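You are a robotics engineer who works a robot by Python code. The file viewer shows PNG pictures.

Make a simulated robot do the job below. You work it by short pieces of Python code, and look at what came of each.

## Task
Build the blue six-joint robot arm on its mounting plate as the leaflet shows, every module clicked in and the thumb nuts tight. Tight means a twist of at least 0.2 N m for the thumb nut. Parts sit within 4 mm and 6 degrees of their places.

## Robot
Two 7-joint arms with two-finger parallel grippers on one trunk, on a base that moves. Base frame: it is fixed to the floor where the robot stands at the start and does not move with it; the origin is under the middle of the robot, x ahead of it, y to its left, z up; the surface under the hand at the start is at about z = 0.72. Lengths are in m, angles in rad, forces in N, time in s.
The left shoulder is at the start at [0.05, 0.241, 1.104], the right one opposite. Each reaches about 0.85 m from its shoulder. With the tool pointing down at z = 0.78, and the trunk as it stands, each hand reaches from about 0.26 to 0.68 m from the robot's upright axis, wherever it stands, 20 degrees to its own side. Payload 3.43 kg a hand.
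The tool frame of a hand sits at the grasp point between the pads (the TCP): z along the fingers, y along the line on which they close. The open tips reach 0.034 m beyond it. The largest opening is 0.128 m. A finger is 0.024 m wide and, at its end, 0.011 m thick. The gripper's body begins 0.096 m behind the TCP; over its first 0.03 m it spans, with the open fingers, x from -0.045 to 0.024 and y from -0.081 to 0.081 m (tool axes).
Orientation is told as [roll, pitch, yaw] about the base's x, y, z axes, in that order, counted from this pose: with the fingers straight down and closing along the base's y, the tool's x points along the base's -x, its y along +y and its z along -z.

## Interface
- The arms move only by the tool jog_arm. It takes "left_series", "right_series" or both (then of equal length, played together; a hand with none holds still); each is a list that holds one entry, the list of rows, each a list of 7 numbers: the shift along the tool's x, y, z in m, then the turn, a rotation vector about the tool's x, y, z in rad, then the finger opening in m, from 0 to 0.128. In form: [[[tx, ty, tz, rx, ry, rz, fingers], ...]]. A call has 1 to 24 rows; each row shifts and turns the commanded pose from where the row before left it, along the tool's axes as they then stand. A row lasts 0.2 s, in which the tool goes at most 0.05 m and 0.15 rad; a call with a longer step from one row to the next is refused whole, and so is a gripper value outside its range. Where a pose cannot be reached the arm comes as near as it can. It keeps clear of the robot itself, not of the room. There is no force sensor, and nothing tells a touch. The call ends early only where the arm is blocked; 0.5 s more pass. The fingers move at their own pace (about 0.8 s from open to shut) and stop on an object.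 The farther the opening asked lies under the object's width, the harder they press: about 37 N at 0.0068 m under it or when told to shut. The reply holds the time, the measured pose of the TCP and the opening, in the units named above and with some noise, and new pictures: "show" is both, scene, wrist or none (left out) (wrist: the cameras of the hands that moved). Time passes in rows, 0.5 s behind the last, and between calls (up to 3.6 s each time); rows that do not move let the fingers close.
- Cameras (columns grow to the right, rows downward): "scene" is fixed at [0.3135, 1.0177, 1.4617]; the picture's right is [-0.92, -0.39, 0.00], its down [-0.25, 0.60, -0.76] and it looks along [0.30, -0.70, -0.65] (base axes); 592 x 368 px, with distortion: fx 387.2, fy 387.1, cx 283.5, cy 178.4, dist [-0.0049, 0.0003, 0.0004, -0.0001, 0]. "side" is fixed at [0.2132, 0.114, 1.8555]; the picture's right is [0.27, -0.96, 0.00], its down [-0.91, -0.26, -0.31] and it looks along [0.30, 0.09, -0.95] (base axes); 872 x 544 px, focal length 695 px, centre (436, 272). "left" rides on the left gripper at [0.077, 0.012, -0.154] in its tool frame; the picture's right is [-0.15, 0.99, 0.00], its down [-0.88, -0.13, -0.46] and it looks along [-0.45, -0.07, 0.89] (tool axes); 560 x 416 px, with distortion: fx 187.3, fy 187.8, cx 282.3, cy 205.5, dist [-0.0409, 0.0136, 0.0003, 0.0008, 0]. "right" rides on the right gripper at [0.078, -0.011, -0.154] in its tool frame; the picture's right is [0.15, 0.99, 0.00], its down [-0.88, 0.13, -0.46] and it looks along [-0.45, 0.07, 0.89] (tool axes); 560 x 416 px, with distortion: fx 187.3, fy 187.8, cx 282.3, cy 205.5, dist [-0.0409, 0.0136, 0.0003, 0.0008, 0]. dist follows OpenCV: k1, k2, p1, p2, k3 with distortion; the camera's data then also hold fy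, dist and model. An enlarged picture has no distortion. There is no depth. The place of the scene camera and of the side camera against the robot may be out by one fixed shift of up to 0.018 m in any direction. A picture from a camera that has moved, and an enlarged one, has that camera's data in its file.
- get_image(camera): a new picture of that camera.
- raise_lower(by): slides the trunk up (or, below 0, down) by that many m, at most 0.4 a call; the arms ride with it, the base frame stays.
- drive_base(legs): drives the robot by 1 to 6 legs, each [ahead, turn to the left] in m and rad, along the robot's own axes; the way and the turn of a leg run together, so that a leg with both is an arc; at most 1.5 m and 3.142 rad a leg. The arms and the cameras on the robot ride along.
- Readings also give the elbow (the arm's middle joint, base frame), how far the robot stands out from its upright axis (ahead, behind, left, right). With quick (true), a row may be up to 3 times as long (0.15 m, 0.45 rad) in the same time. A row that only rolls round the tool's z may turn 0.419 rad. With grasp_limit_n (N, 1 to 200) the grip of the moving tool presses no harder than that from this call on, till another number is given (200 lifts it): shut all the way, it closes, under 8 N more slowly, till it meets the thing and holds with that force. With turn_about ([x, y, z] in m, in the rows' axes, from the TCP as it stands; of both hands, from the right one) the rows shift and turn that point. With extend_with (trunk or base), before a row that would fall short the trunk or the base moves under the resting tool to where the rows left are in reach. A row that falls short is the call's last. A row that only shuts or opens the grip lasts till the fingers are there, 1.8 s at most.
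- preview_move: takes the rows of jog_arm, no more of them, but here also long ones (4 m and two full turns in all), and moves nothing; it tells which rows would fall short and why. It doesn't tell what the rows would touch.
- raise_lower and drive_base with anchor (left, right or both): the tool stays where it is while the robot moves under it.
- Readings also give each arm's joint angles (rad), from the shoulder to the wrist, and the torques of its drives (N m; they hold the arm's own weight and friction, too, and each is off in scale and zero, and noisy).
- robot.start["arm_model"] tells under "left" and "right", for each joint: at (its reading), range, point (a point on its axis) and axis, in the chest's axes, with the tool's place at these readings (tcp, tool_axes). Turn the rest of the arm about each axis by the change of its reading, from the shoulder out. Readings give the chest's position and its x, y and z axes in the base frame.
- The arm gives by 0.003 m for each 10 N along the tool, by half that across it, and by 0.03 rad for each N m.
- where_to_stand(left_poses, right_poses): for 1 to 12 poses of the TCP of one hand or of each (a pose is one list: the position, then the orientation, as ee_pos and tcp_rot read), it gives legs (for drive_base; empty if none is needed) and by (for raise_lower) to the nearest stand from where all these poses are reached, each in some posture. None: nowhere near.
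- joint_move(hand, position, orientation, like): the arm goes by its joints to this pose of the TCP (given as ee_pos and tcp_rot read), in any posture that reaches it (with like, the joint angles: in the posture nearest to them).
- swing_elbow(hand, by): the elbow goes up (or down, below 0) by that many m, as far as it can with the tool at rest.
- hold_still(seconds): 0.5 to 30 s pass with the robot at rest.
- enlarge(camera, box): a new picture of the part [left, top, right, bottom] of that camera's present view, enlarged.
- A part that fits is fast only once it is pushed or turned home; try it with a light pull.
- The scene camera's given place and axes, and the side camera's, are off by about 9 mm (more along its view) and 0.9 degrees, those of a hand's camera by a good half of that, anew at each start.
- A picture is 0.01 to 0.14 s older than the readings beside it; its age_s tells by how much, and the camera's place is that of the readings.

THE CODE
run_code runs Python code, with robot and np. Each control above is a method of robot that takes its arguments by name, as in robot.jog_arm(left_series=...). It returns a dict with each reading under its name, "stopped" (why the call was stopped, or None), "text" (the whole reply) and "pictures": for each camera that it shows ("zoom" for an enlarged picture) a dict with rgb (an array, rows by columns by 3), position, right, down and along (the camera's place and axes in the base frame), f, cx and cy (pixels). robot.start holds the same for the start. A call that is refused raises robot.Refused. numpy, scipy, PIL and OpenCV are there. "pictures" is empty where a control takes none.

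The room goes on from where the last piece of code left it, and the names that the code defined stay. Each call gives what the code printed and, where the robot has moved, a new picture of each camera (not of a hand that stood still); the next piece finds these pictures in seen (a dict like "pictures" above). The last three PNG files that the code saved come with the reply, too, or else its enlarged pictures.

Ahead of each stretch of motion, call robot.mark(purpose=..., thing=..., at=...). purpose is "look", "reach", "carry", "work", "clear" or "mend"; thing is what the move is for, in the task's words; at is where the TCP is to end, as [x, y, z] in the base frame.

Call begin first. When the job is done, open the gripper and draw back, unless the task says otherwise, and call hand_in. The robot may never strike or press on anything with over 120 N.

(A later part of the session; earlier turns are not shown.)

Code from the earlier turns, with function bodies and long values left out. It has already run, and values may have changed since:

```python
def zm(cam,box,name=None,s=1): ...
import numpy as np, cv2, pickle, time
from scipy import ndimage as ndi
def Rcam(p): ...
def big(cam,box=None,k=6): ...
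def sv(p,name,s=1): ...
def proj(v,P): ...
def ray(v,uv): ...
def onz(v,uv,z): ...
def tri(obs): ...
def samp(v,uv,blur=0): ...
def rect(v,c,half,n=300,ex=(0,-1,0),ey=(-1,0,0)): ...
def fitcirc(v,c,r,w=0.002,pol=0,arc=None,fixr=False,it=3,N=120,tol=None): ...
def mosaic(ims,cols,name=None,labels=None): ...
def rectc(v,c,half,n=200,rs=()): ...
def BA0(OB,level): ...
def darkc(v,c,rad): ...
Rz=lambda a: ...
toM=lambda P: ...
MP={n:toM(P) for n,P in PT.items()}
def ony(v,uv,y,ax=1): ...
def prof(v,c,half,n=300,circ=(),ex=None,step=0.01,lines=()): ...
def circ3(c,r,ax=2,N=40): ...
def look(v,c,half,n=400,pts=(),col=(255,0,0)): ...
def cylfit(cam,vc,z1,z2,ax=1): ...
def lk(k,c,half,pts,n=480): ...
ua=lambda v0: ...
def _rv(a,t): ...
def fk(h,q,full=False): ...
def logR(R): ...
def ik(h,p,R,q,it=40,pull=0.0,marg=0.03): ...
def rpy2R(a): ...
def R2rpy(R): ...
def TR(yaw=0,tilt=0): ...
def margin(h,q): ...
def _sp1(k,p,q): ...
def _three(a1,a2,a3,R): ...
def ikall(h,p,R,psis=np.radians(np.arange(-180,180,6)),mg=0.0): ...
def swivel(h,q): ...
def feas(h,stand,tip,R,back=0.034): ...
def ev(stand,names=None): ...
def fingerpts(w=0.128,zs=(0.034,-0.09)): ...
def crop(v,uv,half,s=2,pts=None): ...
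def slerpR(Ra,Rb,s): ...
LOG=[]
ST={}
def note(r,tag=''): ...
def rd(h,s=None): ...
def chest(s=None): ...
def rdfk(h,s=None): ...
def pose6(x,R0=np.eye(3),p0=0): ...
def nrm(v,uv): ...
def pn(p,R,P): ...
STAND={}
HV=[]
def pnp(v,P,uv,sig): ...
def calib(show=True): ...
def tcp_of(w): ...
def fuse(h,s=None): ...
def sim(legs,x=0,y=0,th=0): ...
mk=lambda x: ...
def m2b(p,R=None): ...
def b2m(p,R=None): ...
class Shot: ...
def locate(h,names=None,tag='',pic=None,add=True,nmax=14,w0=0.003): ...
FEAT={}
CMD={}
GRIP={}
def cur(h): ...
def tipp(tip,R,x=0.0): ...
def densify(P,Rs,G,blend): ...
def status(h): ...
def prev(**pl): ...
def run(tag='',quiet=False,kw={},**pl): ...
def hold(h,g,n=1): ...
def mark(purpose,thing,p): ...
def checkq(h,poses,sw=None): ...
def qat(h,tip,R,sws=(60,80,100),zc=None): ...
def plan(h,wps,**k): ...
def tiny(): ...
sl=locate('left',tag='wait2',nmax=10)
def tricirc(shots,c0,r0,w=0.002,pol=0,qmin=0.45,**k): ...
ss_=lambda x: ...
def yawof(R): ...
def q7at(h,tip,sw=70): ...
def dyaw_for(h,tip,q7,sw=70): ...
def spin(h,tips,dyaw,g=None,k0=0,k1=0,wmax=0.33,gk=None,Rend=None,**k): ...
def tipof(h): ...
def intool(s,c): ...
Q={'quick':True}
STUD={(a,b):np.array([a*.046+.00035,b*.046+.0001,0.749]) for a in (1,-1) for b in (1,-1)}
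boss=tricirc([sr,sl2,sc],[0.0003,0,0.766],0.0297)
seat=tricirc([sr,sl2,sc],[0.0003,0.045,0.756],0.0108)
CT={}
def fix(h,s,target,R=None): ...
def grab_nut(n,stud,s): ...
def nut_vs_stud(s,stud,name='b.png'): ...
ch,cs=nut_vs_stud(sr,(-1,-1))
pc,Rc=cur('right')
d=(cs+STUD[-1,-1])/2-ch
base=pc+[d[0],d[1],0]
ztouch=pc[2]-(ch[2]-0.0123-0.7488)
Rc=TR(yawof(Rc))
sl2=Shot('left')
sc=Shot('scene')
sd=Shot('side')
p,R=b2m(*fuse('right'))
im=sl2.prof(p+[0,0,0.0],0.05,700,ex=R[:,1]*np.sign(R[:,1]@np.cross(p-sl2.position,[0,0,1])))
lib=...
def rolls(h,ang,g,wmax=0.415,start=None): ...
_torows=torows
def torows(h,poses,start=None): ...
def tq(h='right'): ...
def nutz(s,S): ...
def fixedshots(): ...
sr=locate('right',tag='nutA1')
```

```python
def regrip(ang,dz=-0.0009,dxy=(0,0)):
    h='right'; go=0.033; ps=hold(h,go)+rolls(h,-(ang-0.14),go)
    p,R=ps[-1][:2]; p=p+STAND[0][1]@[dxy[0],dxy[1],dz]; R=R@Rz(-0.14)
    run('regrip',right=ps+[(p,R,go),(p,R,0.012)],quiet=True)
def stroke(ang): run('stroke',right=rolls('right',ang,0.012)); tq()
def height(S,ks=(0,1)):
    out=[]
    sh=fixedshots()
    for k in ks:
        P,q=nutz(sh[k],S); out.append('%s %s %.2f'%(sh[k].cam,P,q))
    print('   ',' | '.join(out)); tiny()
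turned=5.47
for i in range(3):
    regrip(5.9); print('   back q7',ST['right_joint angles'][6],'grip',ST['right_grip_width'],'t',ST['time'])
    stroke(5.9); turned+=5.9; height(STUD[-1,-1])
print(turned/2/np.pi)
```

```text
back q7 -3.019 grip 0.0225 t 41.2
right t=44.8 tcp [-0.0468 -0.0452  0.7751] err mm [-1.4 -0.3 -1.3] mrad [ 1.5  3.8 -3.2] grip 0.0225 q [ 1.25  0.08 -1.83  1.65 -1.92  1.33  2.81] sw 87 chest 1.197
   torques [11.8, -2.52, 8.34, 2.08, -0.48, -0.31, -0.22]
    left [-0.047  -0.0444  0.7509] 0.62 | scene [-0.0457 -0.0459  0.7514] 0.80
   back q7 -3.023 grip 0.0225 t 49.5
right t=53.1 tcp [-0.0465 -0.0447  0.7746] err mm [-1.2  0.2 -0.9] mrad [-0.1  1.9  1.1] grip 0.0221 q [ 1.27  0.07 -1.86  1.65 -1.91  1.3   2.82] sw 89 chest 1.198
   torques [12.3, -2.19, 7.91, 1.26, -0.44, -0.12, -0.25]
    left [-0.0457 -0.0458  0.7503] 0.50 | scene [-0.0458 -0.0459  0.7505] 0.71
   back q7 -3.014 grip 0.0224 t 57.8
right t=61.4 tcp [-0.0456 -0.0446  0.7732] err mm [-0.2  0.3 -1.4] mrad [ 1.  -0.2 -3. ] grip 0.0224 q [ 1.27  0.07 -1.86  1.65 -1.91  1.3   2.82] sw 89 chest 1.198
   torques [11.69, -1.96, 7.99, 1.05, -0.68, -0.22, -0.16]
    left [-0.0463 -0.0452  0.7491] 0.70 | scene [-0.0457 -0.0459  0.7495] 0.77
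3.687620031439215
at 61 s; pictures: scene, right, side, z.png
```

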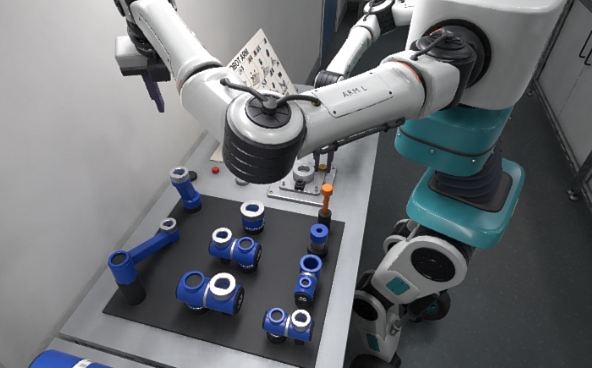

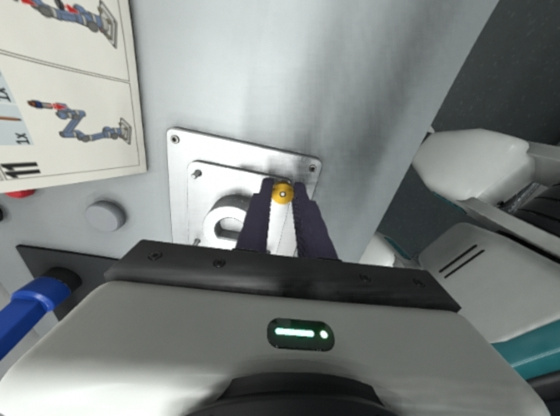

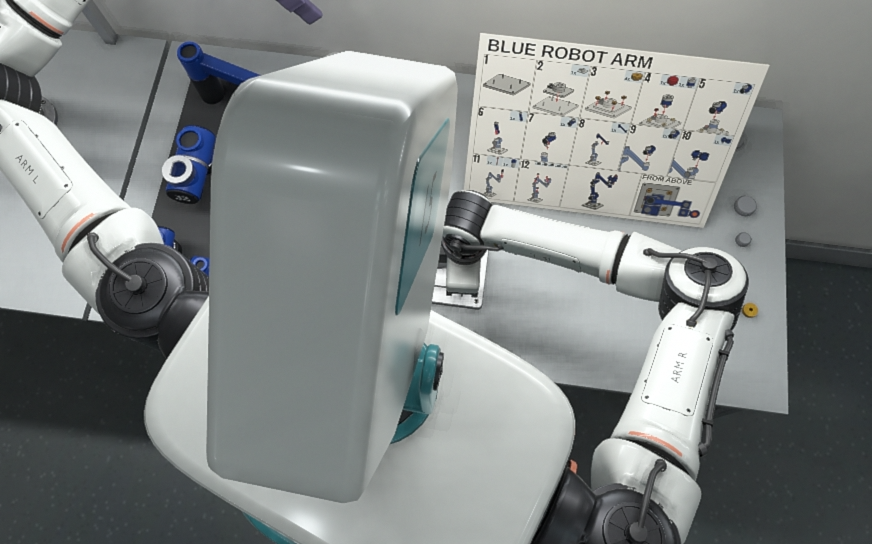

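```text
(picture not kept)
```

```python
regrip(5.7); stroke(5.7); turned+=5.7; height(STUD[-1,-1])
regrip(4.6,dz=-0.0005)
stroke(2.0); turned+=2.0; height(STUD[-1,-1],(1,))
stroke(0.8); turned+=0.8; height(STUD[-1,-1],(1,)); print(turned/2/np.pi)
```

```text
right t=69.8 tcp [-0.0468 -0.0453  0.7745] err mm [-1.5 -0.4  0.8] mrad [ 0.8 -1.6  0.4] grip 0.0224 q [ 1.27  0.07 -1.86  1.65 -1.91  1.3   2.82] sw 89 chest 1.198
   torques [11.11, -1.98, 7.8, 0.96, -0.42, -0.14, -0.11]
    left [-0.0463 -0.0452  0.7486] 0.62 | scene [-0.0457 -0.0459  0.7492] 0.82
right t=75.6 tcp [-0.0458 -0.0436  0.7727] err mm [-0.5  1.3 -0.5] mrad [ 6.  -0.2 -3.7] grip 0.0224 q [ 1.44  0.   -2.04  1.65 -1.75  1.11  0.27] sw 104 chest 1.195
   torques [10.52, 0.34, 4.8, 0.44, -0.12, 0.28, -0.15]
    scene [-0.0453 -0.0459  0.7492] 0.61
right t=76.5 tcp [-0.0452 -0.0446  0.7734] err mm [0.2 0.3 0.2] mrad [-1.8 -0.5  8.5] grip 0.0228 q [ 1.4   0.02 -2.    1.64 -1.8   1.16  1.05] sw 100 chest 1.200
   torques [10.17, -1.19, 6.13, 1.16, 0.1, 0.15, 0.1]
    scene [-0.0449 -0.0458  0.7503] 0.49
5.040437047720326
at 77 s; pictures: scene, right, side, z.png
```

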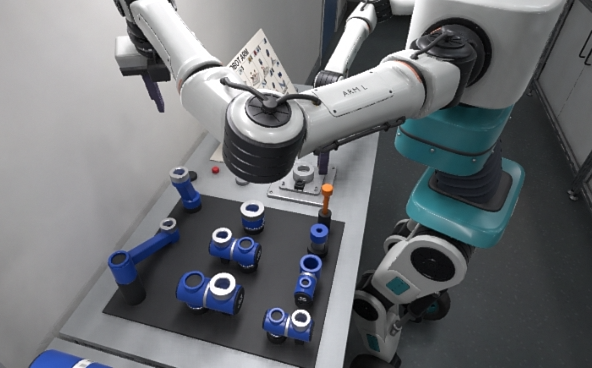

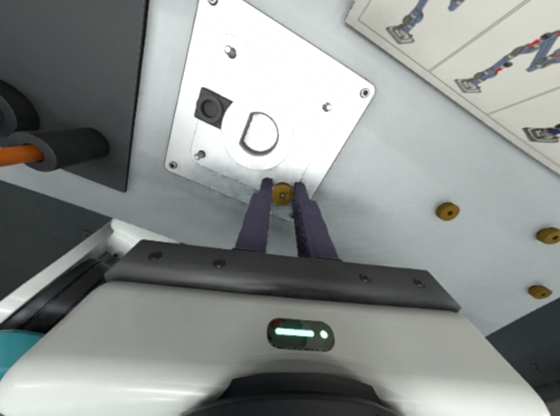

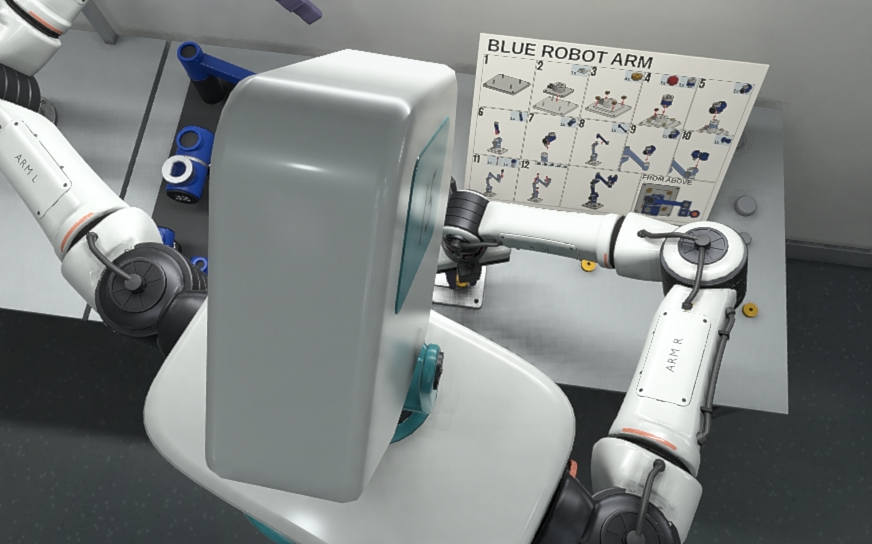

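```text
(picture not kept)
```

```python
sr=locate('right',tag='nutA2'); sl2,sc,sd=fixedshots(); S=STUD[-1,-1]
print(nutz(sr,S),nutz(sl2,S),nutz(sd,S))
for l in LOG[-14:]: print(l[0],l[1]['time'],l[1]['right_joint torques'][6],l[1]['right_grip_width'])
mosaic([s_.look(S-[0,0,0.004],0.02,400) for s_ in [sr,sl2,sc,sd]],2,'a.png');
```

```text
right n 5 res boss:1.1 bseat:0.2 s_fr:0.5 s_nl:0.3 n2:0.2 | sd [0.6 0.3 0.2 1.2 2.9 0.6]
   tcp [-0.0446 -0.0449  0.7727] vis-read mm [ 0.6 -0.3 -0.6] mrad [-1.6 -8.3  1.2]
(array([-0.0458, -0.0456,  0.7497]), np.float64(0.8083333333333333)) (array([-0.0454, -0.0461,  0.7491]), np.float64(0.5666666666666667)) (array([-0.0456, -0.0462,  0.7474]), np.float64(0.35))
nut on 32.2 -0.19 0.0229
nut on2 32.8 -0.29 0.0229
stroke 36.0 -0.11 0.0229
regrip 41.2 -0.23 0.0225
stroke 44.8 -0.22 0.0225
regrip 49.5 -0.12 0.0225
stroke 53.1 -0.25 0.0221
regrip 57.8 -0.15 0.0224
stroke 61.4 -0.16 0.0224
regrip 66.4 -0.16 0.0225
stroke 69.8 -0.11 0.0224
regrip 73.9 -0.21 0.0224
stroke 75.6 -0.15 0.0224
stroke 76.5 0.1 0.0228
at 77 s; pictures: z.png, a.png
```

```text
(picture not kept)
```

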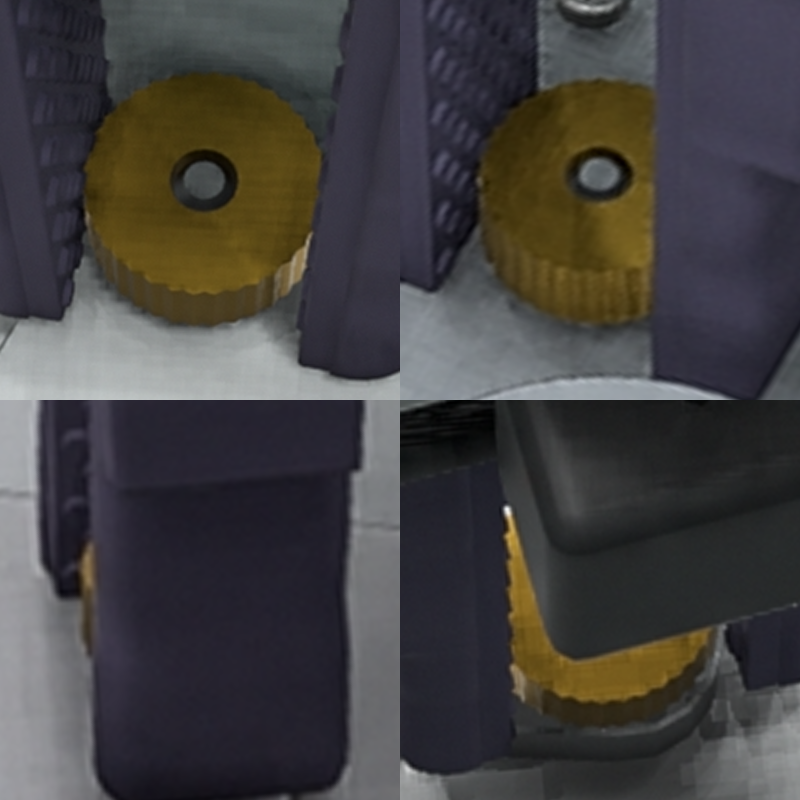

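```python
def knurl(s,S,z=0.749):
    c0=np.array([S[0],S[1],z]); v=s.view(c0,0.018); c,r,q,e=fitcirc(v,c0,0.01185,0.002,fixr=True)
    a=np.radians(np.arange(0,360,0.5)); rr=np.arange(0.004,0.0128,0.0001)
    P=c+np.stack([np.cos(a),np.sin(a),0*a],-1)[None]*rr[:,None,None]; im=samp(v,proj(v,P))
    return im
K0=[knurl(sr,S),knurl(sl2,S)]
run('twist',right=[(CMD['right'][0],CMD['right'][1]@Rz(0.07),0.012)]); tq()
sr=Shot('right'); sl2,sc,sd=fixedshots(); K1=[knurl(sr,S),knurl(sl2,S)]
def kphase(im,n):
    y=(im[..., 0]-im[...,2])[74:84].mean(0); y=y-ndi.uniform_filter1d(y,int(720/n),mode='wrap'); y=np.clip(y,-8,8); F=np.fft.rfft(y); return F
for a,b in zip(K0,K1):
    Fa,Fb=kphase(a,36),kphase(b,36); n=20+np.abs(Fa[20:70]).argmax(); print(n,np.abs(Fa[n]),np.abs(Fb[n]),'nut turned cw by',np.angle(Fb[n]/Fa[n])/n)
sv(np.vstack([K0[0],K1[0],K0[1],K1[1]]).clip(0,255).astype(np.uint8),'a.png',1.6)
```

```text
right t=77.1 tcp [-0.0457 -0.0445  0.7733] err mm [-0.3  0.3  0.1] mrad [-1.9  0.7  5.6] grip 0.0228 q [ 1.39  0.02 -2.    1.64 -1.8   1.16  1.12] sw 100 chest 1.200
   torques [9.96, -1.4, 5.46, 0.76, -0.03, -0.1, 0.07]
36 1213.3997 1176.6716 nut turned cw by -0.006496878133879768
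25 261.11063 141.88719 nut turned cw by -0.1217575454711914
at 77 s; pictures: scene, right, side, a.png
```

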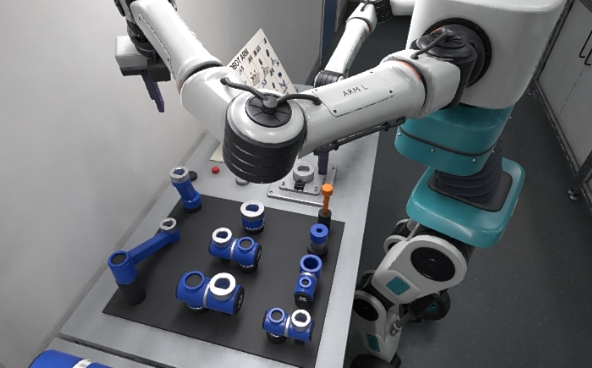

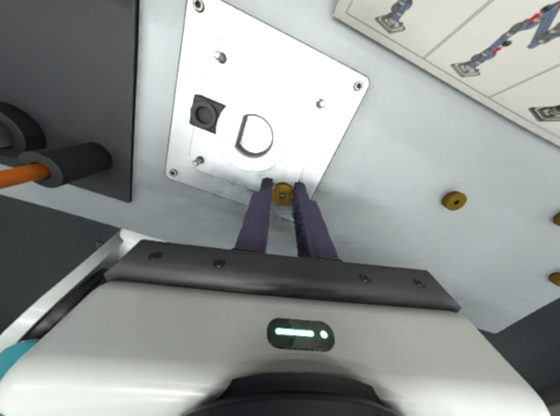

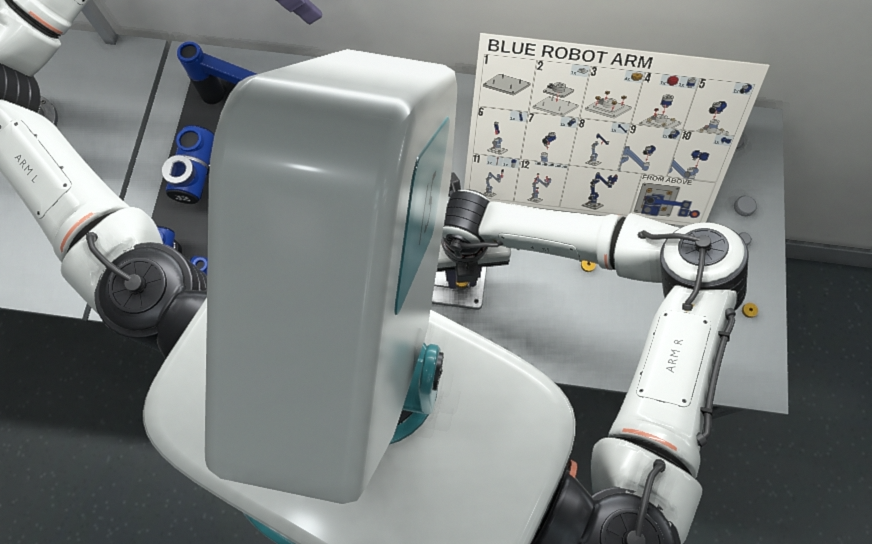

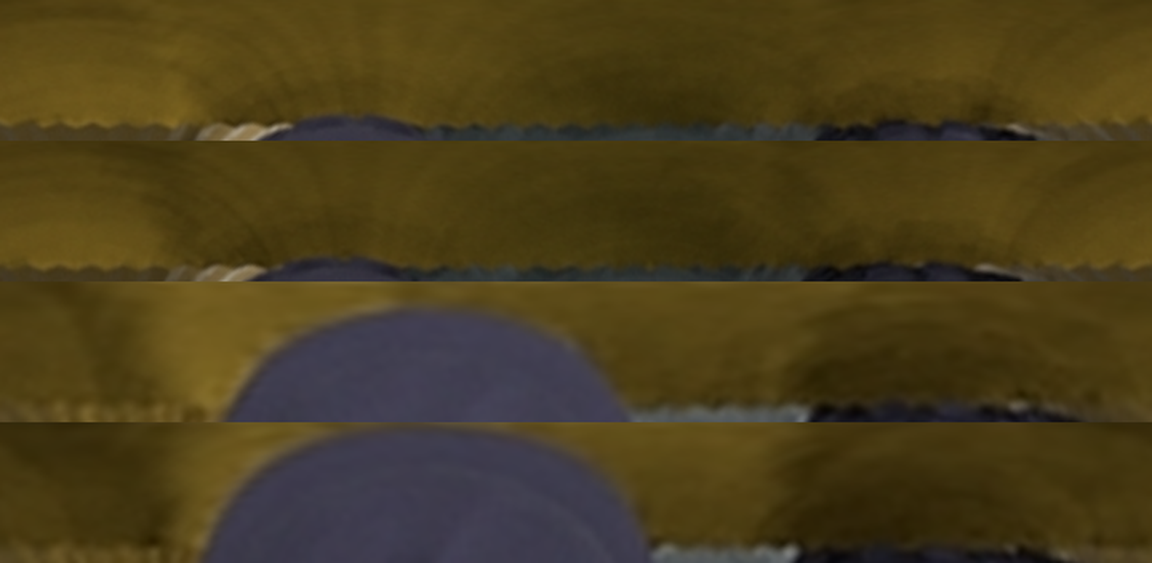

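```python
for k in [(1,1),(-1,1),(1,-1)]: print(k); qat('right',[*STUD[k][:2],0.74],TR(0),(50,80,100))
FEAT['nutA']=(np.array([*STUD[-1,-1][:2],0.749]),0.01185,0)
def to_nut(n):
    t=tipof('right'); N=MP[n]
    mark('clear','thumb nut',tipp(t+[0,0,0.04],TR()))
    dy=dyaw_for('right',[*N[:2],0.75],0.0,85); print(dy)
    pr=hold('right',0.038); GRIP['right']=0.038
    pr+=spin('right',[[t[0],t[1],0.80],[N[0],N[1],0.80],[N[0],N[1],0.748]],dy,k0=2,k1=1,blend=0.025); prev(right=pr)
    mark('reach','thumb nut',tipp([*N[:2],0.7185],TR()))
    run('to '+n,right=pr,kw=Q)
    s=locate('right',tag=n+'hover'); c,r,q,e=s.circ(N,0.01185); print(c,r,q,intool(s,c)); return s
sr=to_nut('n2')
```

```text
(1, 1)
   sw 50 [(array([ 0.91, -0.35, -1.33,  0.96, -2.33,  1.56, -2.26]), array([-0.16, -0.18,  1.03]))]
   sw 80 [(array([ 1.17, -0.34, -1.72,  0.96, -1.88,  1.35, -2.13]), array([-0.13, -0.19,  1.08]))]
   sw 100 [(array([ 1.33, -0.38, -1.97,  0.96, -1.58,  1.19, -2.1 ]), array([-0.11, -0.18,  1.12]))]
(-1, 1)
   sw 50 [(array([ 0.81, -0.17, -1.45,  1.43, -2.35,  1.68, -1.99]), array([-0.18, -0.22,  0.99]))]
   sw 80 [(array([ 1.16, -0.19, -1.79,  1.43, -1.96,  1.39, -1.8 ]), array([-0.13, -0.24,  1.07]))]
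   sw 100 [(array([ 1.37, -0.26, -2.01,  1.43, -1.72,  1.17, -1.73]), array([-0.11, -0.22,  1.13]))]
(1, -1)
   sw 50 [(array([ 0.88, -0.09, -1.25,  1.22, -2.34,  1.63, -2.33]), array([-0.17, -0.25,  1.01]))]
   sw 80 [(array([ 1.17, -0.05, -1.67,  1.22, -1.92,  1.37, -2.17]), array([-0.13, -0.28,  1.08]))]
   sw 100 [(array([ 1.36, -0.1 , -1.94,  1.22, -1.65,  1.18, -2.12]), array([-0.12, -0.27,  1.13]))]
27.20611537990982
right 10 rows: every row is in reach
right t=80.0 tcp [ 0.0167 -0.2548  0.7816] err mm [-0.1  0.1 -0.4] mrad [ 2.6  3.4 -2. ] grip 0.0378 q [ 1.48  0.46 -2.01  1.53 -1.64  1.09  0.06] sw 108 chest 1.196
right n 4 res n2:0.7 nutA:0.6 s_nr:0.7 n3:0.3 | sd [1.  0.6 0.4 2.  5.  0.8]
   tcp [ 0.0181 -0.2547  0.7811] vis-read mm [ 1.4  0.2 -0.5] mrad [-0.2  0.7  0.1]
[ 0.0169 -0.2549  0.7273] 0.011821705915122252 0.9666666666666667 [-0.001  -0.0003  0.0538]
at 80 s; pictures: scene, right, side, z.png
```

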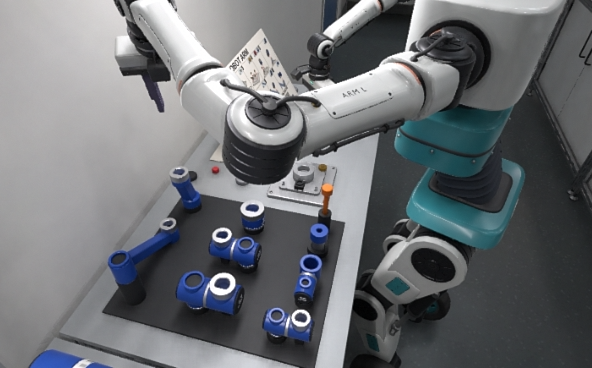

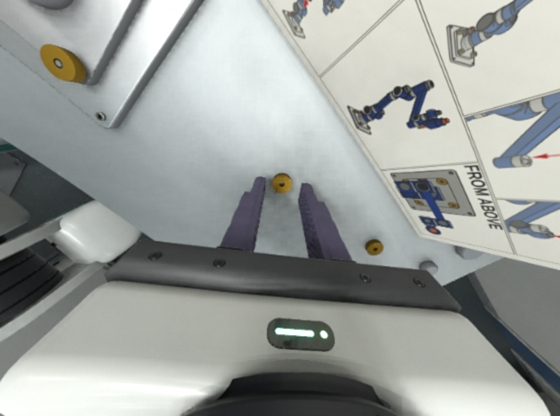

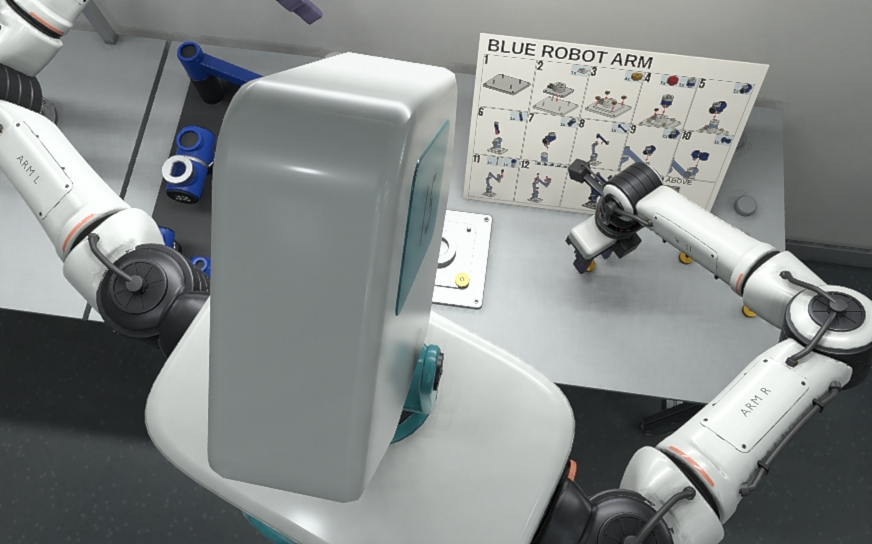

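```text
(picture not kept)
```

```python
S=STUD[1,1]; dy=dyaw_for('right',[*S[:2],0.79],-2.6,80); R=TR(yawof(cur('right')[1])+dy); Rm=TR(yawof(cur('right')[1])+dy/2); print(dy)
ps=[(*m2b(tipp([0.03,-0.1,0.795],Rm),Rm),0.038),(*m2b(tipp([*S[:2],0.79],R),R),0.038),(*m2b(tipp([*S[:2],0.74],R),R),0.038)]
ps+=rolls('right',5.25,0.038,start=ps[-1][:2])
prev(right=ps)
```

```text
169.27000758992017
right 17 rows: right hand would fall short: row 2, 3, 4, 5, 6, 7, 8, 9, 10, 11, 12, 13, 14, 15, 16, 17 (row 2: the arm would meet the robot's body; short by 0.009 m and 0.087 rad; the last pose is in reach with the trunk moved by -0.1 m; with extend_with the robot looks for a place from which the rows are in reach)
at 80 s; pictures: scene, side
```

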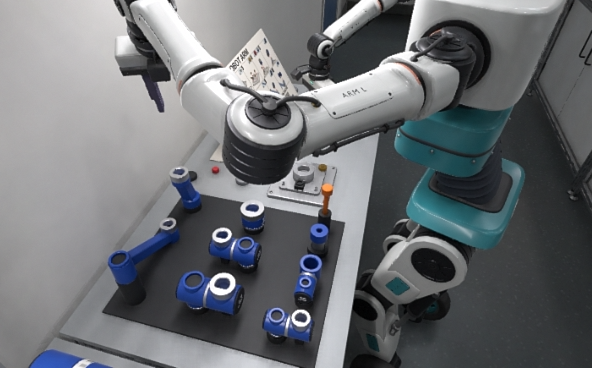

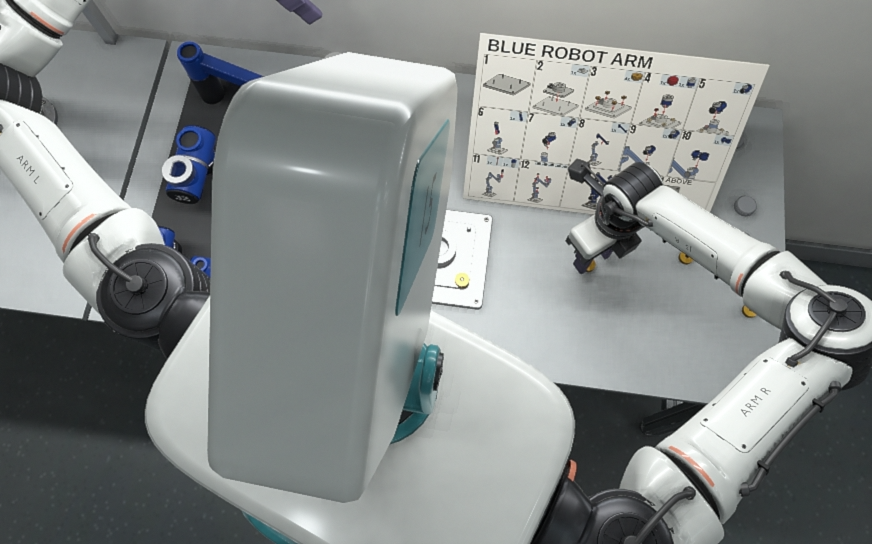

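```python
def prevstud(k,dz,q0=-2.6):
    S=STUD[k]; dy=dyaw_for('right',[*S[:2],0.79],q0,80); y0=yawof(cur('right')[1]); R=TR(y0+dy); Rm=TR(y0+dy/2)
    ps=[(*m2b(tipp([0.02,-0.1,0.795+dz],Rm),Rm),0.038),(*m2b(tipp([*S[:2],0.79+dz],R),R),0.038),(*m2b(tipp([*S[:2],0.74+dz],R),R),0.038)]
    for a in (1.75,3.5,5.25,3.5,1.75,0): ps.append((ps[2][0],ps[2][1]@Rz(a),0.038))
    print(k,dz,end=' '); prev(right=ps)
for k,dz in [((1,1),0.1),((1,1),0.15),((1,1),0.2),((-1,1),0),((-1,1),0.1)]: prevstud(k,dz)
for zc in (1.1,1.05): qat('right',[*STUD[1,1][:2],0.74],TR(0),(50,80,100),zc)
```

```text
(1, 1) 0.1 right 9 rows: every row is in reach
(1, 1) 0.15 right 9 rows: every row is in reach
(1, 1) 0.2 right 9 rows: every row is in reach
(-1, 1) 0 right 9 rows: every row is in reach
(-1, 1) 0.1 right 9 rows: every row is in reach
   sw 50 [(array([ 1.04, -0.34, -1.22,  1.15, -2.26,  1.79, -2.18]), array([-0.14, -0.19,  0.96]))]
   sw 80 [(array([ 1.33, -0.29, -1.58,  1.15, -1.81,  1.53, -2.05]), array([-0.11, -0.21,  1.03]))]
   sw 100 [(array([ 1.52, -0.31, -1.82,  1.15, -1.52,  1.34, -2.04]), array([-0.1 , -0.21,  1.08]))]
   sw 50 [(array([ 1.12, -0.35, -1.16,  1.18, -2.21,  1.88, -2.15]), array([-0.13, -0.19,  0.93]))]
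   sw 80 [(array([ 1.41, -0.28, -1.51,  1.18, -1.75,  1.61, -2.03]), array([-0.11, -0.21,  1.  ]))]
   sw 100 [(array([ 1.61, -0.29, -1.74,  1.18, -1.47,  1.41, -2.03]), array([-0.1 , -0.21,  1.05]))]
at 80 s; pictures: scene, side
```

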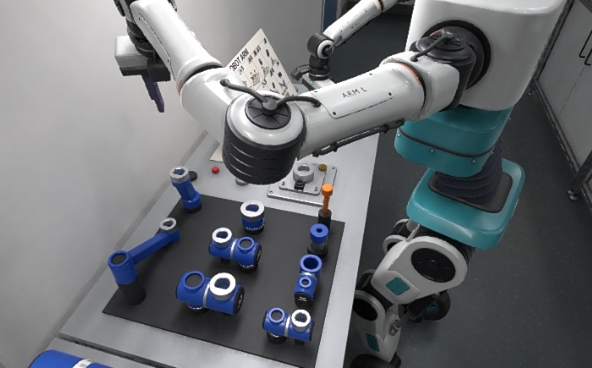

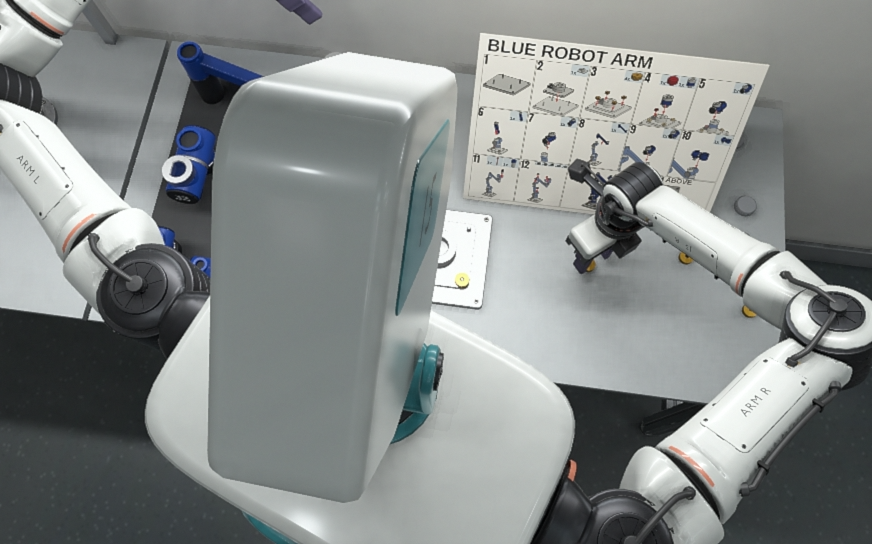

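```python
c0=ST['chest position'][2]
r=note(robot.raise_lower(by=-0.1,anchor='right'),'lower'); print(r['text'][:400])
CMD['left']=fuse('left'); status('right'); status('left')
sl=locate('left',tag='wait3',nmax=12); sr=locate('right',tag='n2hover2'); c,r,q,e=sr.circ(MP['n2'],0.01185); print(c,r,q,intool(sr,c))
```

```text
time: 82.0
left_ee_pos: [0.7972, 0.4798, 0.9832]
left_tcp_rot: [0.001, 0.438, 2.143]
left_grip_width: 0.0418
left_joint angles: [1.628, 1.309, -1.335, 1.646, -1.351, 1.461, -0.419]
left_joint torques: [6.67, -0.52, 4.5, 1.23, -0.07, -0.91, 0.1]
left_elbow: [0.4888, 0.6987, 1.1116]
right_ee_pos: [0.6552, -0.0189, 0.7855]
right_tcp_rot: [-0.004, 0.0, -2.309]
right_grip_width: 0.0378
right_joint angl
right t=82.0 tcp [ 0.0173 -0.2547  0.7827] err mm [0.5 0.2 0.7] mrad [ 2.8  2.8 -3.2] grip 0.0378 q [ 1.66  0.52 -1.94  1.67 -1.52  1.24  0.07] sw 106 chest 1.101
left t=82.0 tcp [0.2248 0.2208 0.9805] err mm [0. 0. 0.] mrad [0. 0. 0.] grip 0.0418 q [ 1.63  1.31 -1.34  1.65 -1.35  1.46 -0.42] sw 79 chest 1.101
left n 11 res UAr:0.7 J1:0.5 cJ2:3.3 s_fl:0.5 bseat:2.9 boss:4.3 s_fr:0.7 s_nl:1.3 nutA:1.2 s_nr:0.4 n2:0.2 | sd [0.6 0.4 0.7 0.9 1.6 0.5]
   tcp [0.225  0.2217 0.98  ] vis-read mm [ 0.1  0.9 -0.5] mrad [-0.7  0.8  1.3]
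right n 4 res n2:0.6 nutA:0.4 s_nr:0.4 n3:0.3 | sd [1.  0.6 0.4 1.9 4.7 0.8]
   tcp [ 0.018  -0.2544  0.7822] vis-read mm [ 0.7  0.3 -0.5] mrad [-1.4 -0.  -0.2]
[ 0.0169 -0.2549  0.7273] 0.011823496920468596 0.9916666666666667 [-0.0012 -0.0002  0.0549]
at 82 s; pictures: scene, left, side, z.png
```

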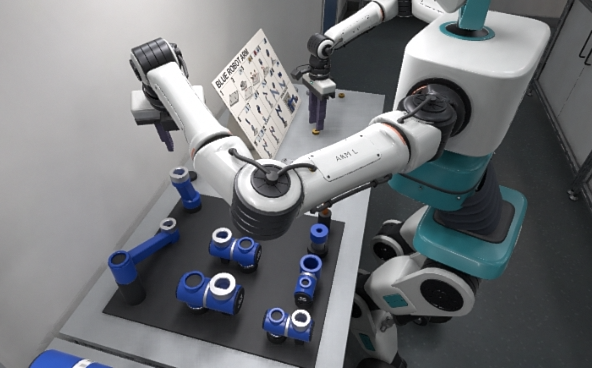

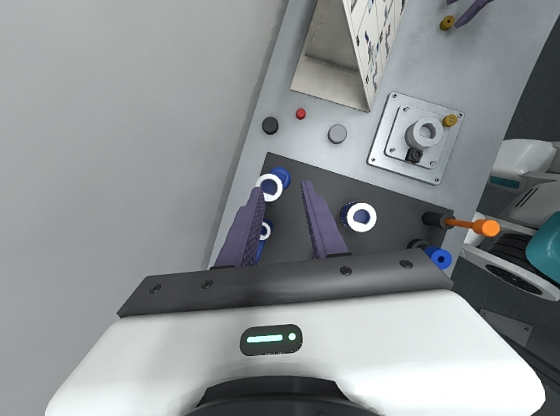

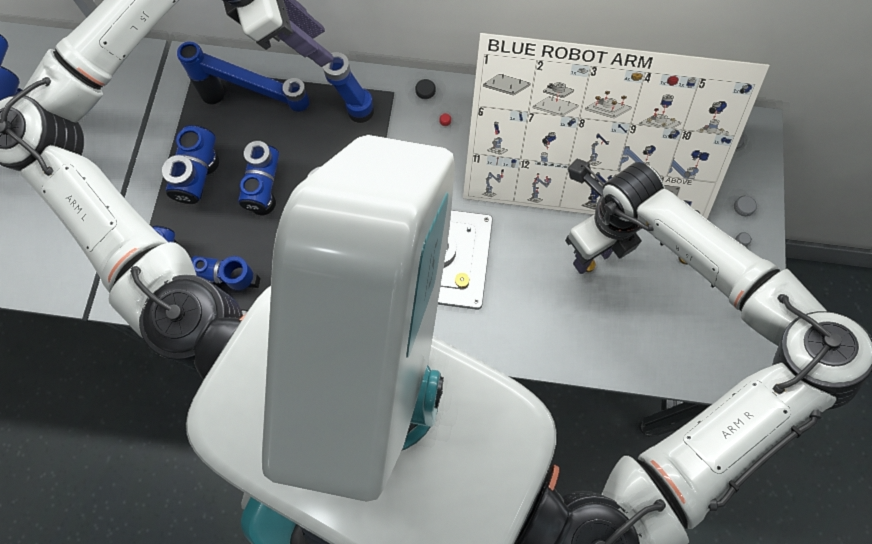

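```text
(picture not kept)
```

```python
for n in ['boss','bseat','cJ2']: FEAT.pop(n)
sl=locate('left',tag='wait3',nmax=12,add=False); HV[-2]=sl.w
sl2,sc,sd=fixedshots(); 
for nm,c0,r0 in [('boss',boss,0.0296),('seat',seat,0.0109),('cJ2',CT['cJ2'],0.0187)]: print(nm,c0,sl2.circ(c0,r0,0.0015))
def grab_nut(n,stud,s):
    c,r,q,e=s.circ(MP[n],0.01185); p,Rv=s.tcp(); d=intool(s,c); print('nut in tool',d,q)
    pc,Rc=cur('right'); tgt=pc+Rv@[d[0],d[1],0]-[0,0,d[2]-0.0252]
    ps=plan('right',[(tgt+[0,0,0.012],Rc),(tgt,Rc)],v=0.02,blend=0.005)
    run('grip '+n,right=ps+[(*ps[-1][:2],0.012)]); FEAT.pop(n,None)
    t=tipof('right'); S=STUD[stud]; zh=0.7925
    dy=dyaw_for('right',[*S[:2],zh],-2.62,90); print(dy)
    pr=spin('right',[[t[0],t[1],zh+0.005],[S[0],S[1],zh]],dy,k0=1,k1=1,blend=0.035); prev(right=pr)
    mark('carry','thumb nut',tipp([*S[:2],0.745],TR()))
    run('carry '+n,right=pr,kw=Q)
grab_nut('n2',(1,1),sr)
sr=locate('right',tag='stud2'); ch,cs=nut_vs_stud(sr,(1,1))
sl2,sc,sd=fixedshots(); print(sl2.circ(ch,0.01185,0.0015))
```

```text
left n 8 res UAr:0.1 J1:0.3 s_fl:0.5 s_fr:0.2 s_nl:0.8 nutA:1.1 s_nr:0.3 n2:0.3 | sd [0.6 0.3 0.7 0.8 1.5 0.4]
   tcp [0.225  0.2216 0.98  ] vis-read mm [ 0.1  0.7 -0.5] mrad [-0.6  0.6  1.2]
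boss [0.0005 0.0003 0.7658] (array([ 0.0011, -0.0002,  0.7658]), np.float64(0.02962585534066791), np.float64(0.9833333333333333), 0.00019371634999744772)
seat [0.0004 0.0452 0.7558] (array([0.0009, 0.0447, 0.7558]), np.float64(0.010922180425461801), np.float64(0.9), 0.00018644731254103777)
cJ2 [0.1683 0.0425 0.7309] (array([0.1682, 0.0418, 0.7309]), np.float64(0.01903199488986205), np.float64(0.775), 0.0002362655446161982)
nut in tool [-0.0012 -0.0002  0.0549] 0.9916666666666667
right t=83.6 tcp [ 0.0161 -0.2561  0.7516] err mm [ 0.4 -0.6 -0.6] mrad [ 2.1  4.2 -4. ] grip 0.0225 q [ 1.6   0.51 -1.96  1.64 -1.57  1.19  0.08] sw 106 chest 1.101
173.88588750308463
right 13 rows: every row is in reach
right t=86.7 tcp [0.0459 0.0463 0.827 ] err mm [-0.5  0.2  0.5] mrad [ 6.8 -4.2 -1.1] grip 0.0225 q [ 1.61 -0.29 -1.72  1.2  -1.48  1.43 -2.62] sw 99 chest 1.096
right n 7 res nutA:0.5 s_nr:0.2 s_nl:0.5 s_fr:0.7 tool:0.7 J5h:0.3 J5s:0.4 | sd [0.6 0.3 0.2 0.8 2.4 0.5]
   tcp [0.0466 0.0456 0.8262] vis-read mm [ 0.7 -0.7 -0.8] mrad [-1.7  1.6  0.3]
nut [0.0468 0.0462 0.801 ] 11.9 0.825 hole [0.0469 0.0461 0.801 ] 3.36 0.7583333333333333 in tool [-0.0004  0.0002  0.0252] | stud [0.0464 0.0462 0.7488] 1.96 0.8583333333333333
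(array([0.0456, 0.0449, 0.801 ]), np.float64(0.011843228381876918), np.float64(0.6583333333333333), 0.00016878950447894435)
at 87 s; pictures: scene, right, side, z.png, b.png
```

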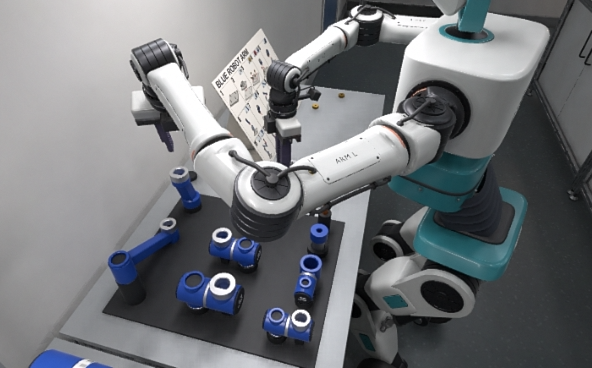

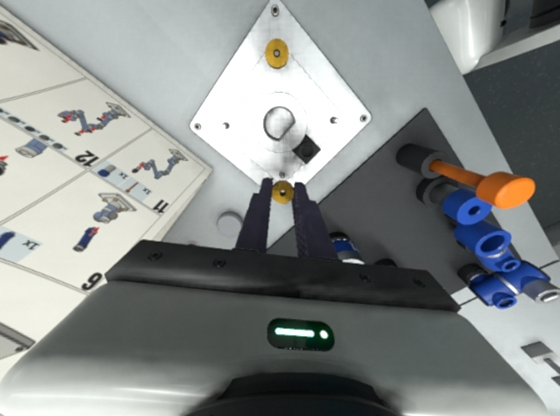

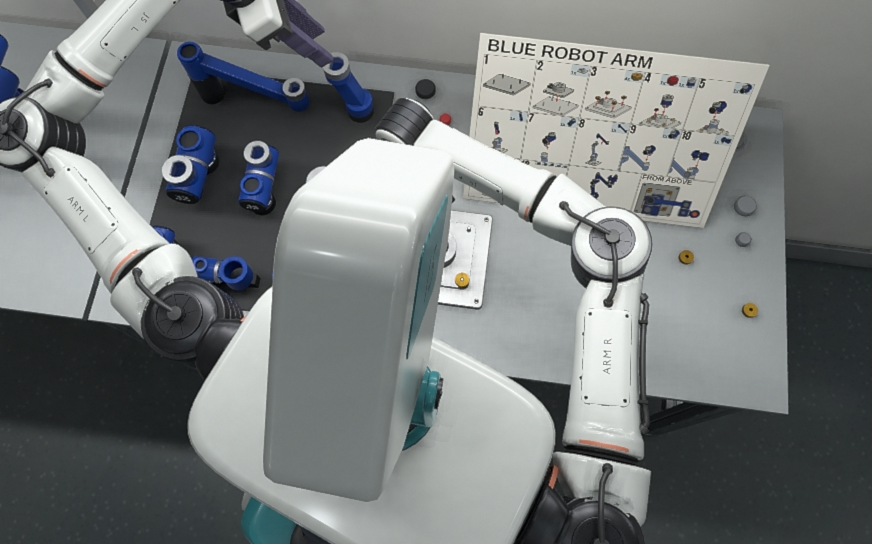

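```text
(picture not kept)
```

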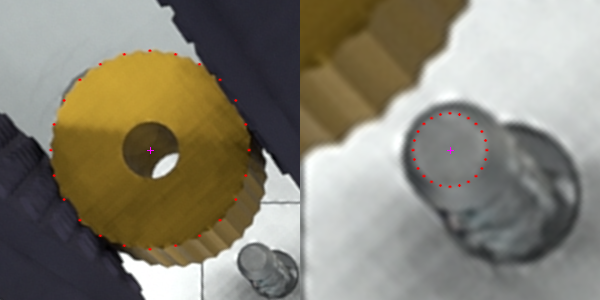

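```python
import io,contextlib
def leftshot(verbose=False):
    f=io.StringIO()
    with contextlib.redirect_stdout(f): s=locate('left',names=[n for n in ['s_fl','s_fr','s_nl','s_nr','J1','UAr','nutA'] if n in FEAT],add=False)
    if verbose: print(f.getvalue())
    return s
sl2=leftshot(True); print(sl2.circ(ch,0.01185,0.0015)); P=tricirc([sr,sl2],ch,0.01185,0.0012); print(intool(sr,P))
```

```text
left n 5 res UAr:0.3 J1:0.7 s_fl:0.6 s_fr:0.2 s_nl:0.2 | sd [0.7 0.6 0.9 1.5 1.9 0.6]
   tcp [0.2251 0.2218 0.9793] vis-read mm [ 1.3  0.5 -0.9] mrad [0.3 1.1 0.7]

(array([0.0461, 0.0454, 0.801 ]), np.float64(0.011812402198045085), np.float64(0.6833333333333333), 0.00015952256264698867)
  tri [0.0465 0.0458 0.802 ] ['11.83/0.81', '11.78/0.68'] [0.02 0.02]
[0.0001 0.0001 0.0242]
at 87 s; pictures: z.png
```

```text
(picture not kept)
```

```python
def slide_on(P,S):
    pc,Rc=cur('right'); d=S-P; base=pc+[d[0],d[1],0]; zc=pc[2]-(P[2]-0.7531); Rc=TR(yawof(Rc))
    mark('work','thumb nut',[*base[:2],zc-0.004])
    run('nut on',right=plan('right',[([*base[:2],zc+0.022],Rc),([*base[:2],zc+0.011],Rc)],v=0.018,blend=0.003,vend=0.4)+[(*m2b([*base[:2],zc+z],Rc),GRIP['right']) for z in (0.008,0.005,0.0015,-0.0015)]); tq()
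    return b2m(fuse('right')[0])[2]-cur('right')[0][2]
def rheight(S):
    s=Shot('right'); p,R=b2m(*fuse('right')); P,q=nutz(s,S); s2=leftshot(); P2,q2=nutz(s2,S); print('    nut top: right %s %.2f left %s %.2f'%(P,q,P2,q2)); tiny(); return P2[2]
S=STUD[1,1]; e=slide_on(P,S); rheight(S); assert e<0.004
stroke(5.25); rheight(S)
for i in range(3):
    regrip(5.25,dz=-0.0006); stroke(5.25)
rheight(S)
```

```text
right t=88.6 tcp [0.0453 0.0472 0.7782] err mm [-1.   0.8  2. ] mrad [-2.1 -3.7 -1.4] grip 0.0225 q [ 1.52 -0.31 -1.79  1.16 -1.54  1.36 -2.62] sw 99 chest 1.096
   torques [10.05, -1.61, 5.23, -0.52, 0.03, 0.15, -0.27]
    nut top: right [0.0453 0.0473 0.7536] 0.81 left [0.0465 0.046  0.7534] 0.67
right t=91.8 tcp [0.0466 0.0466 0.7768] err mm [0.3 0.2 0.6] mrad [ 5.2  3.5 -2.6] grip 0.0225 q [ 1.47 -0.3  -1.74  1.15 -1.6   1.4   2.62] sw 94 chest 1.101
   torques [10.44, -0.96, 4.93, -0.34, -0.26, -0.02, -0.15]
    nut top: right [0.0464 0.0461 0.7537] 0.81 left [0.0464 0.0461 0.7523] 0.42
right t=99.5 tcp [0.046  0.0471 0.7758] err mm [-0.2  0.7  0.3] mrad [ 3.5  2.7 -2.1] grip 0.0225 q [ 1.48 -0.3  -1.75  1.15 -1.58  1.4   2.62] sw 95 chest 1.097
   torques [11.69, -0.72, 5.22, -0.94, -0.51, -0.03, -0.19]
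right t=107.4 tcp [0.0452 0.0477 0.7747] err mm [-1.   1.3 -0.2] mrad [ 2.2  1.8 -2.6] grip 0.0220 q [ 1.47 -0.3  -1.74  1.15 -1.6   1.4   2.62] sw 94 chest 1.098
   torques [11.89, -0.56, 5.79, -0.86, -0.44, 0.07, -0.19]
right t=115.1 tcp [0.0464 0.0477 0.7737] err mm [ 0.1  1.3 -0.6] mrad [ 4.1  1.1 -3.6] grip 0.0222 q [ 1.47 -0.3  -1.74  1.15 -1.6   1.4   2.62] sw 94 chest 1.097
   torques [12.43, 0.14, 6.44, -0.32, -0.56, 0.15, -0.18]
    nut top: right [0.0465 0.0461 0.7529] 0.80 left [0.0464 0.0461 0.7497] 0.37
at 115 s; pictures: scene, right, side, z.png
```

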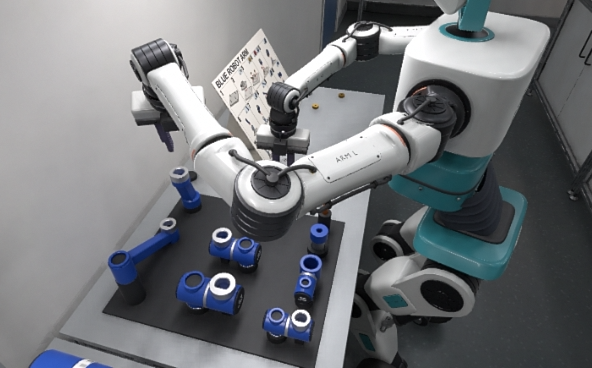

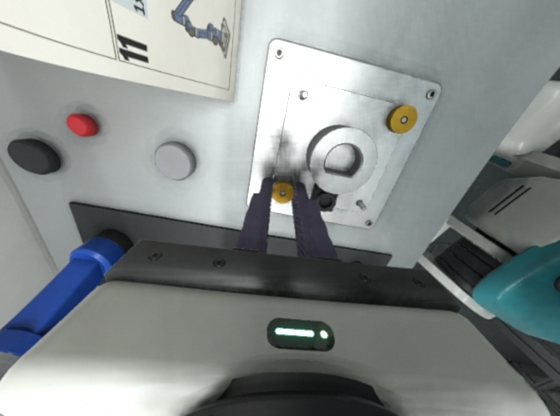

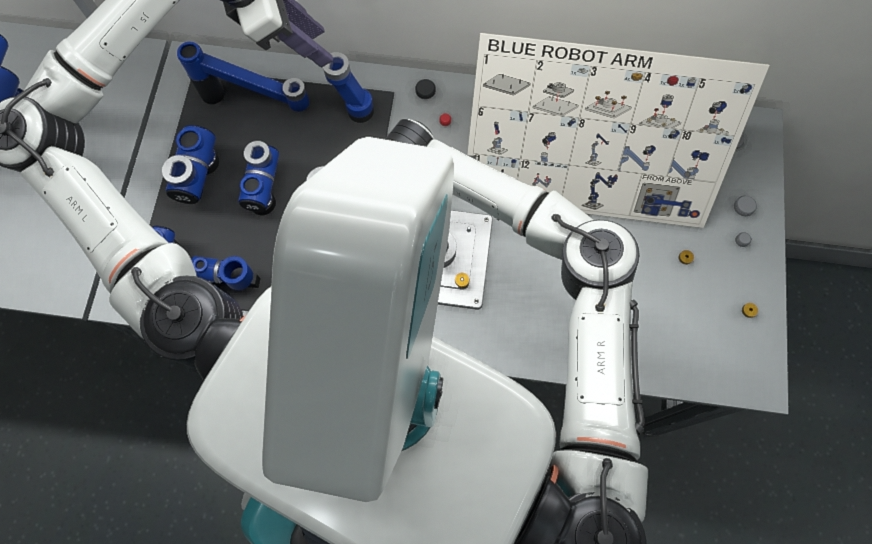

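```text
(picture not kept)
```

```python
def kph(S):
    s=Shot('right'); F=kphase(knurl(s,S),36); return np.angle(F[36])/36,abs(F[36])
def twist(S,a,k0):
    run('twist',right=rolls('right',a,0.012),quiet=True); k1=kph(S); p,R=b2m(*fuse('right'))
    d=(k1[0]-k0[0]+np.pi/36)%(np.pi/18)-np.pi/36
    print('   twist %.3f: knurl moved %.3f (mod 0.175; with the hand: %.3f) amp %.0f, torque %.2f, lag %.1f mrad, grip %.4f'%(a,d,(a+np.pi/36)%(np.pi/18)-np.pi/36,k1[1],ST['right_joint torques'][6],logR(R@cur('right')[1].T)[2]*1e3,ST['right_grip_width'])); tiny()
    return k1,d
regrip(5.6,dz=-0.0006); stroke(4.0); k=kph(S)
for i in range(4):
    k,d=twist(S,0.4363,k)
    if abs(d)<0.02: break
```

```text
right t=122.2 tcp [0.0449 0.0463 0.7725] err mm [-1.4 -0.  -1.2] mrad [-0.2  3.7 -1.5] grip 0.0223 q [ 1.48 -0.3  -1.77  1.15 -1.57  1.38  1.02] sw 96 chest 1.097
   torques [12.5, -2.39, 7.43, -0.8, -0.44, -0.56, -0.13]
   twist 0.436: knurl moved -0.027 (mod 0.175; with the hand: 0.087) amp 1611, torque -0.04, lag -3.8 mrad, grip 0.0223
   twist 0.436: knurl moved -0.022 (mod 0.175; with the hand: 0.087) amp 177, torque 0.15, lag 12.1 mrad, grip 0.0223
   twist 0.436: knurl moved -0.014 (mod 0.175; with the hand: 0.087) amp 155, torque -0.05, lag -0.6 mrad, grip 0.0223
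at 125 s; pictures: scene, right, side, z.png
```

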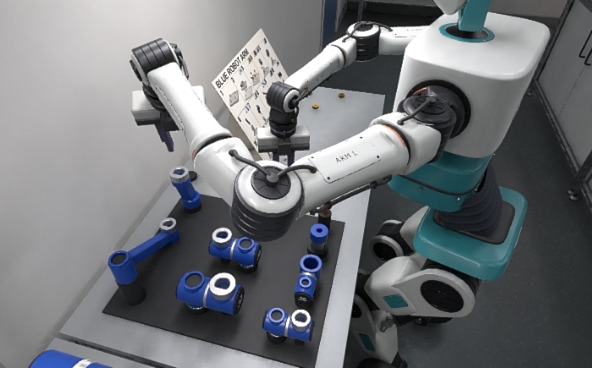

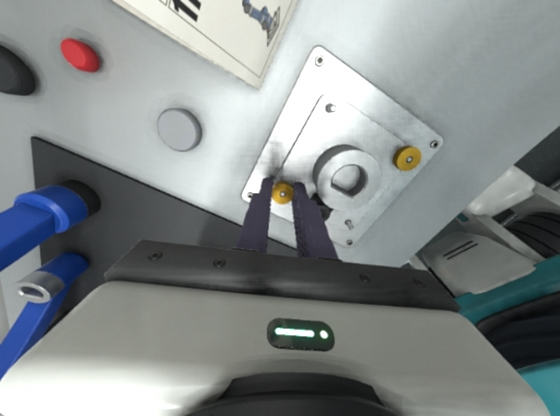

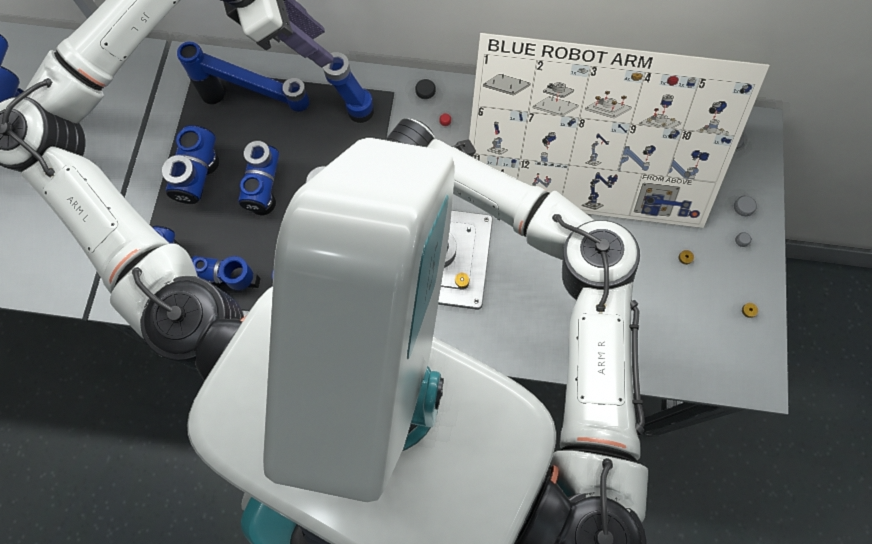

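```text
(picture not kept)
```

```python
rheight(S); s=Shot('right'); im1=s.look(S-[0,0,0.004],0.02,400); im2=leftshot().look(S-[0,0,0.004],0.02,400)
kk=knurl(s,S); 
FEAT['nutB']=(np.array([*STUD[1,1][:2],0.749]),0.01185,0)
sr=to_nut('n3')
mosaic([im1,im2],2,'a.png'); sv(kk.clip(0,255).astype(np.uint8),'b.png',1.3)
```

```text
nut top: right [0.0458 0.0458 0.7551] 0.73 left [0.0464 0.0461 0.7495] 0.51
83.1084183693973
right 16 rows: every row is in reach
right t=128.6 tcp [ 0.0515 -0.4184  0.7818] err mm [-1.1  0.9 -0.2] mrad [3.8 2.9 0.4] grip 0.0385 q [ 1.49  0.69 -1.69  1.27 -1.58  1.39  0.01] sw 96 chest 1.099
too few ['n3']
[ 0.0511 -0.4176  0.7273] 0.01182867840693401 0.9666666666666667 [-0.0001 -0.0007  0.0545]
at 129 s; pictures: scene, right, side, z.png, a.png, b.png
```

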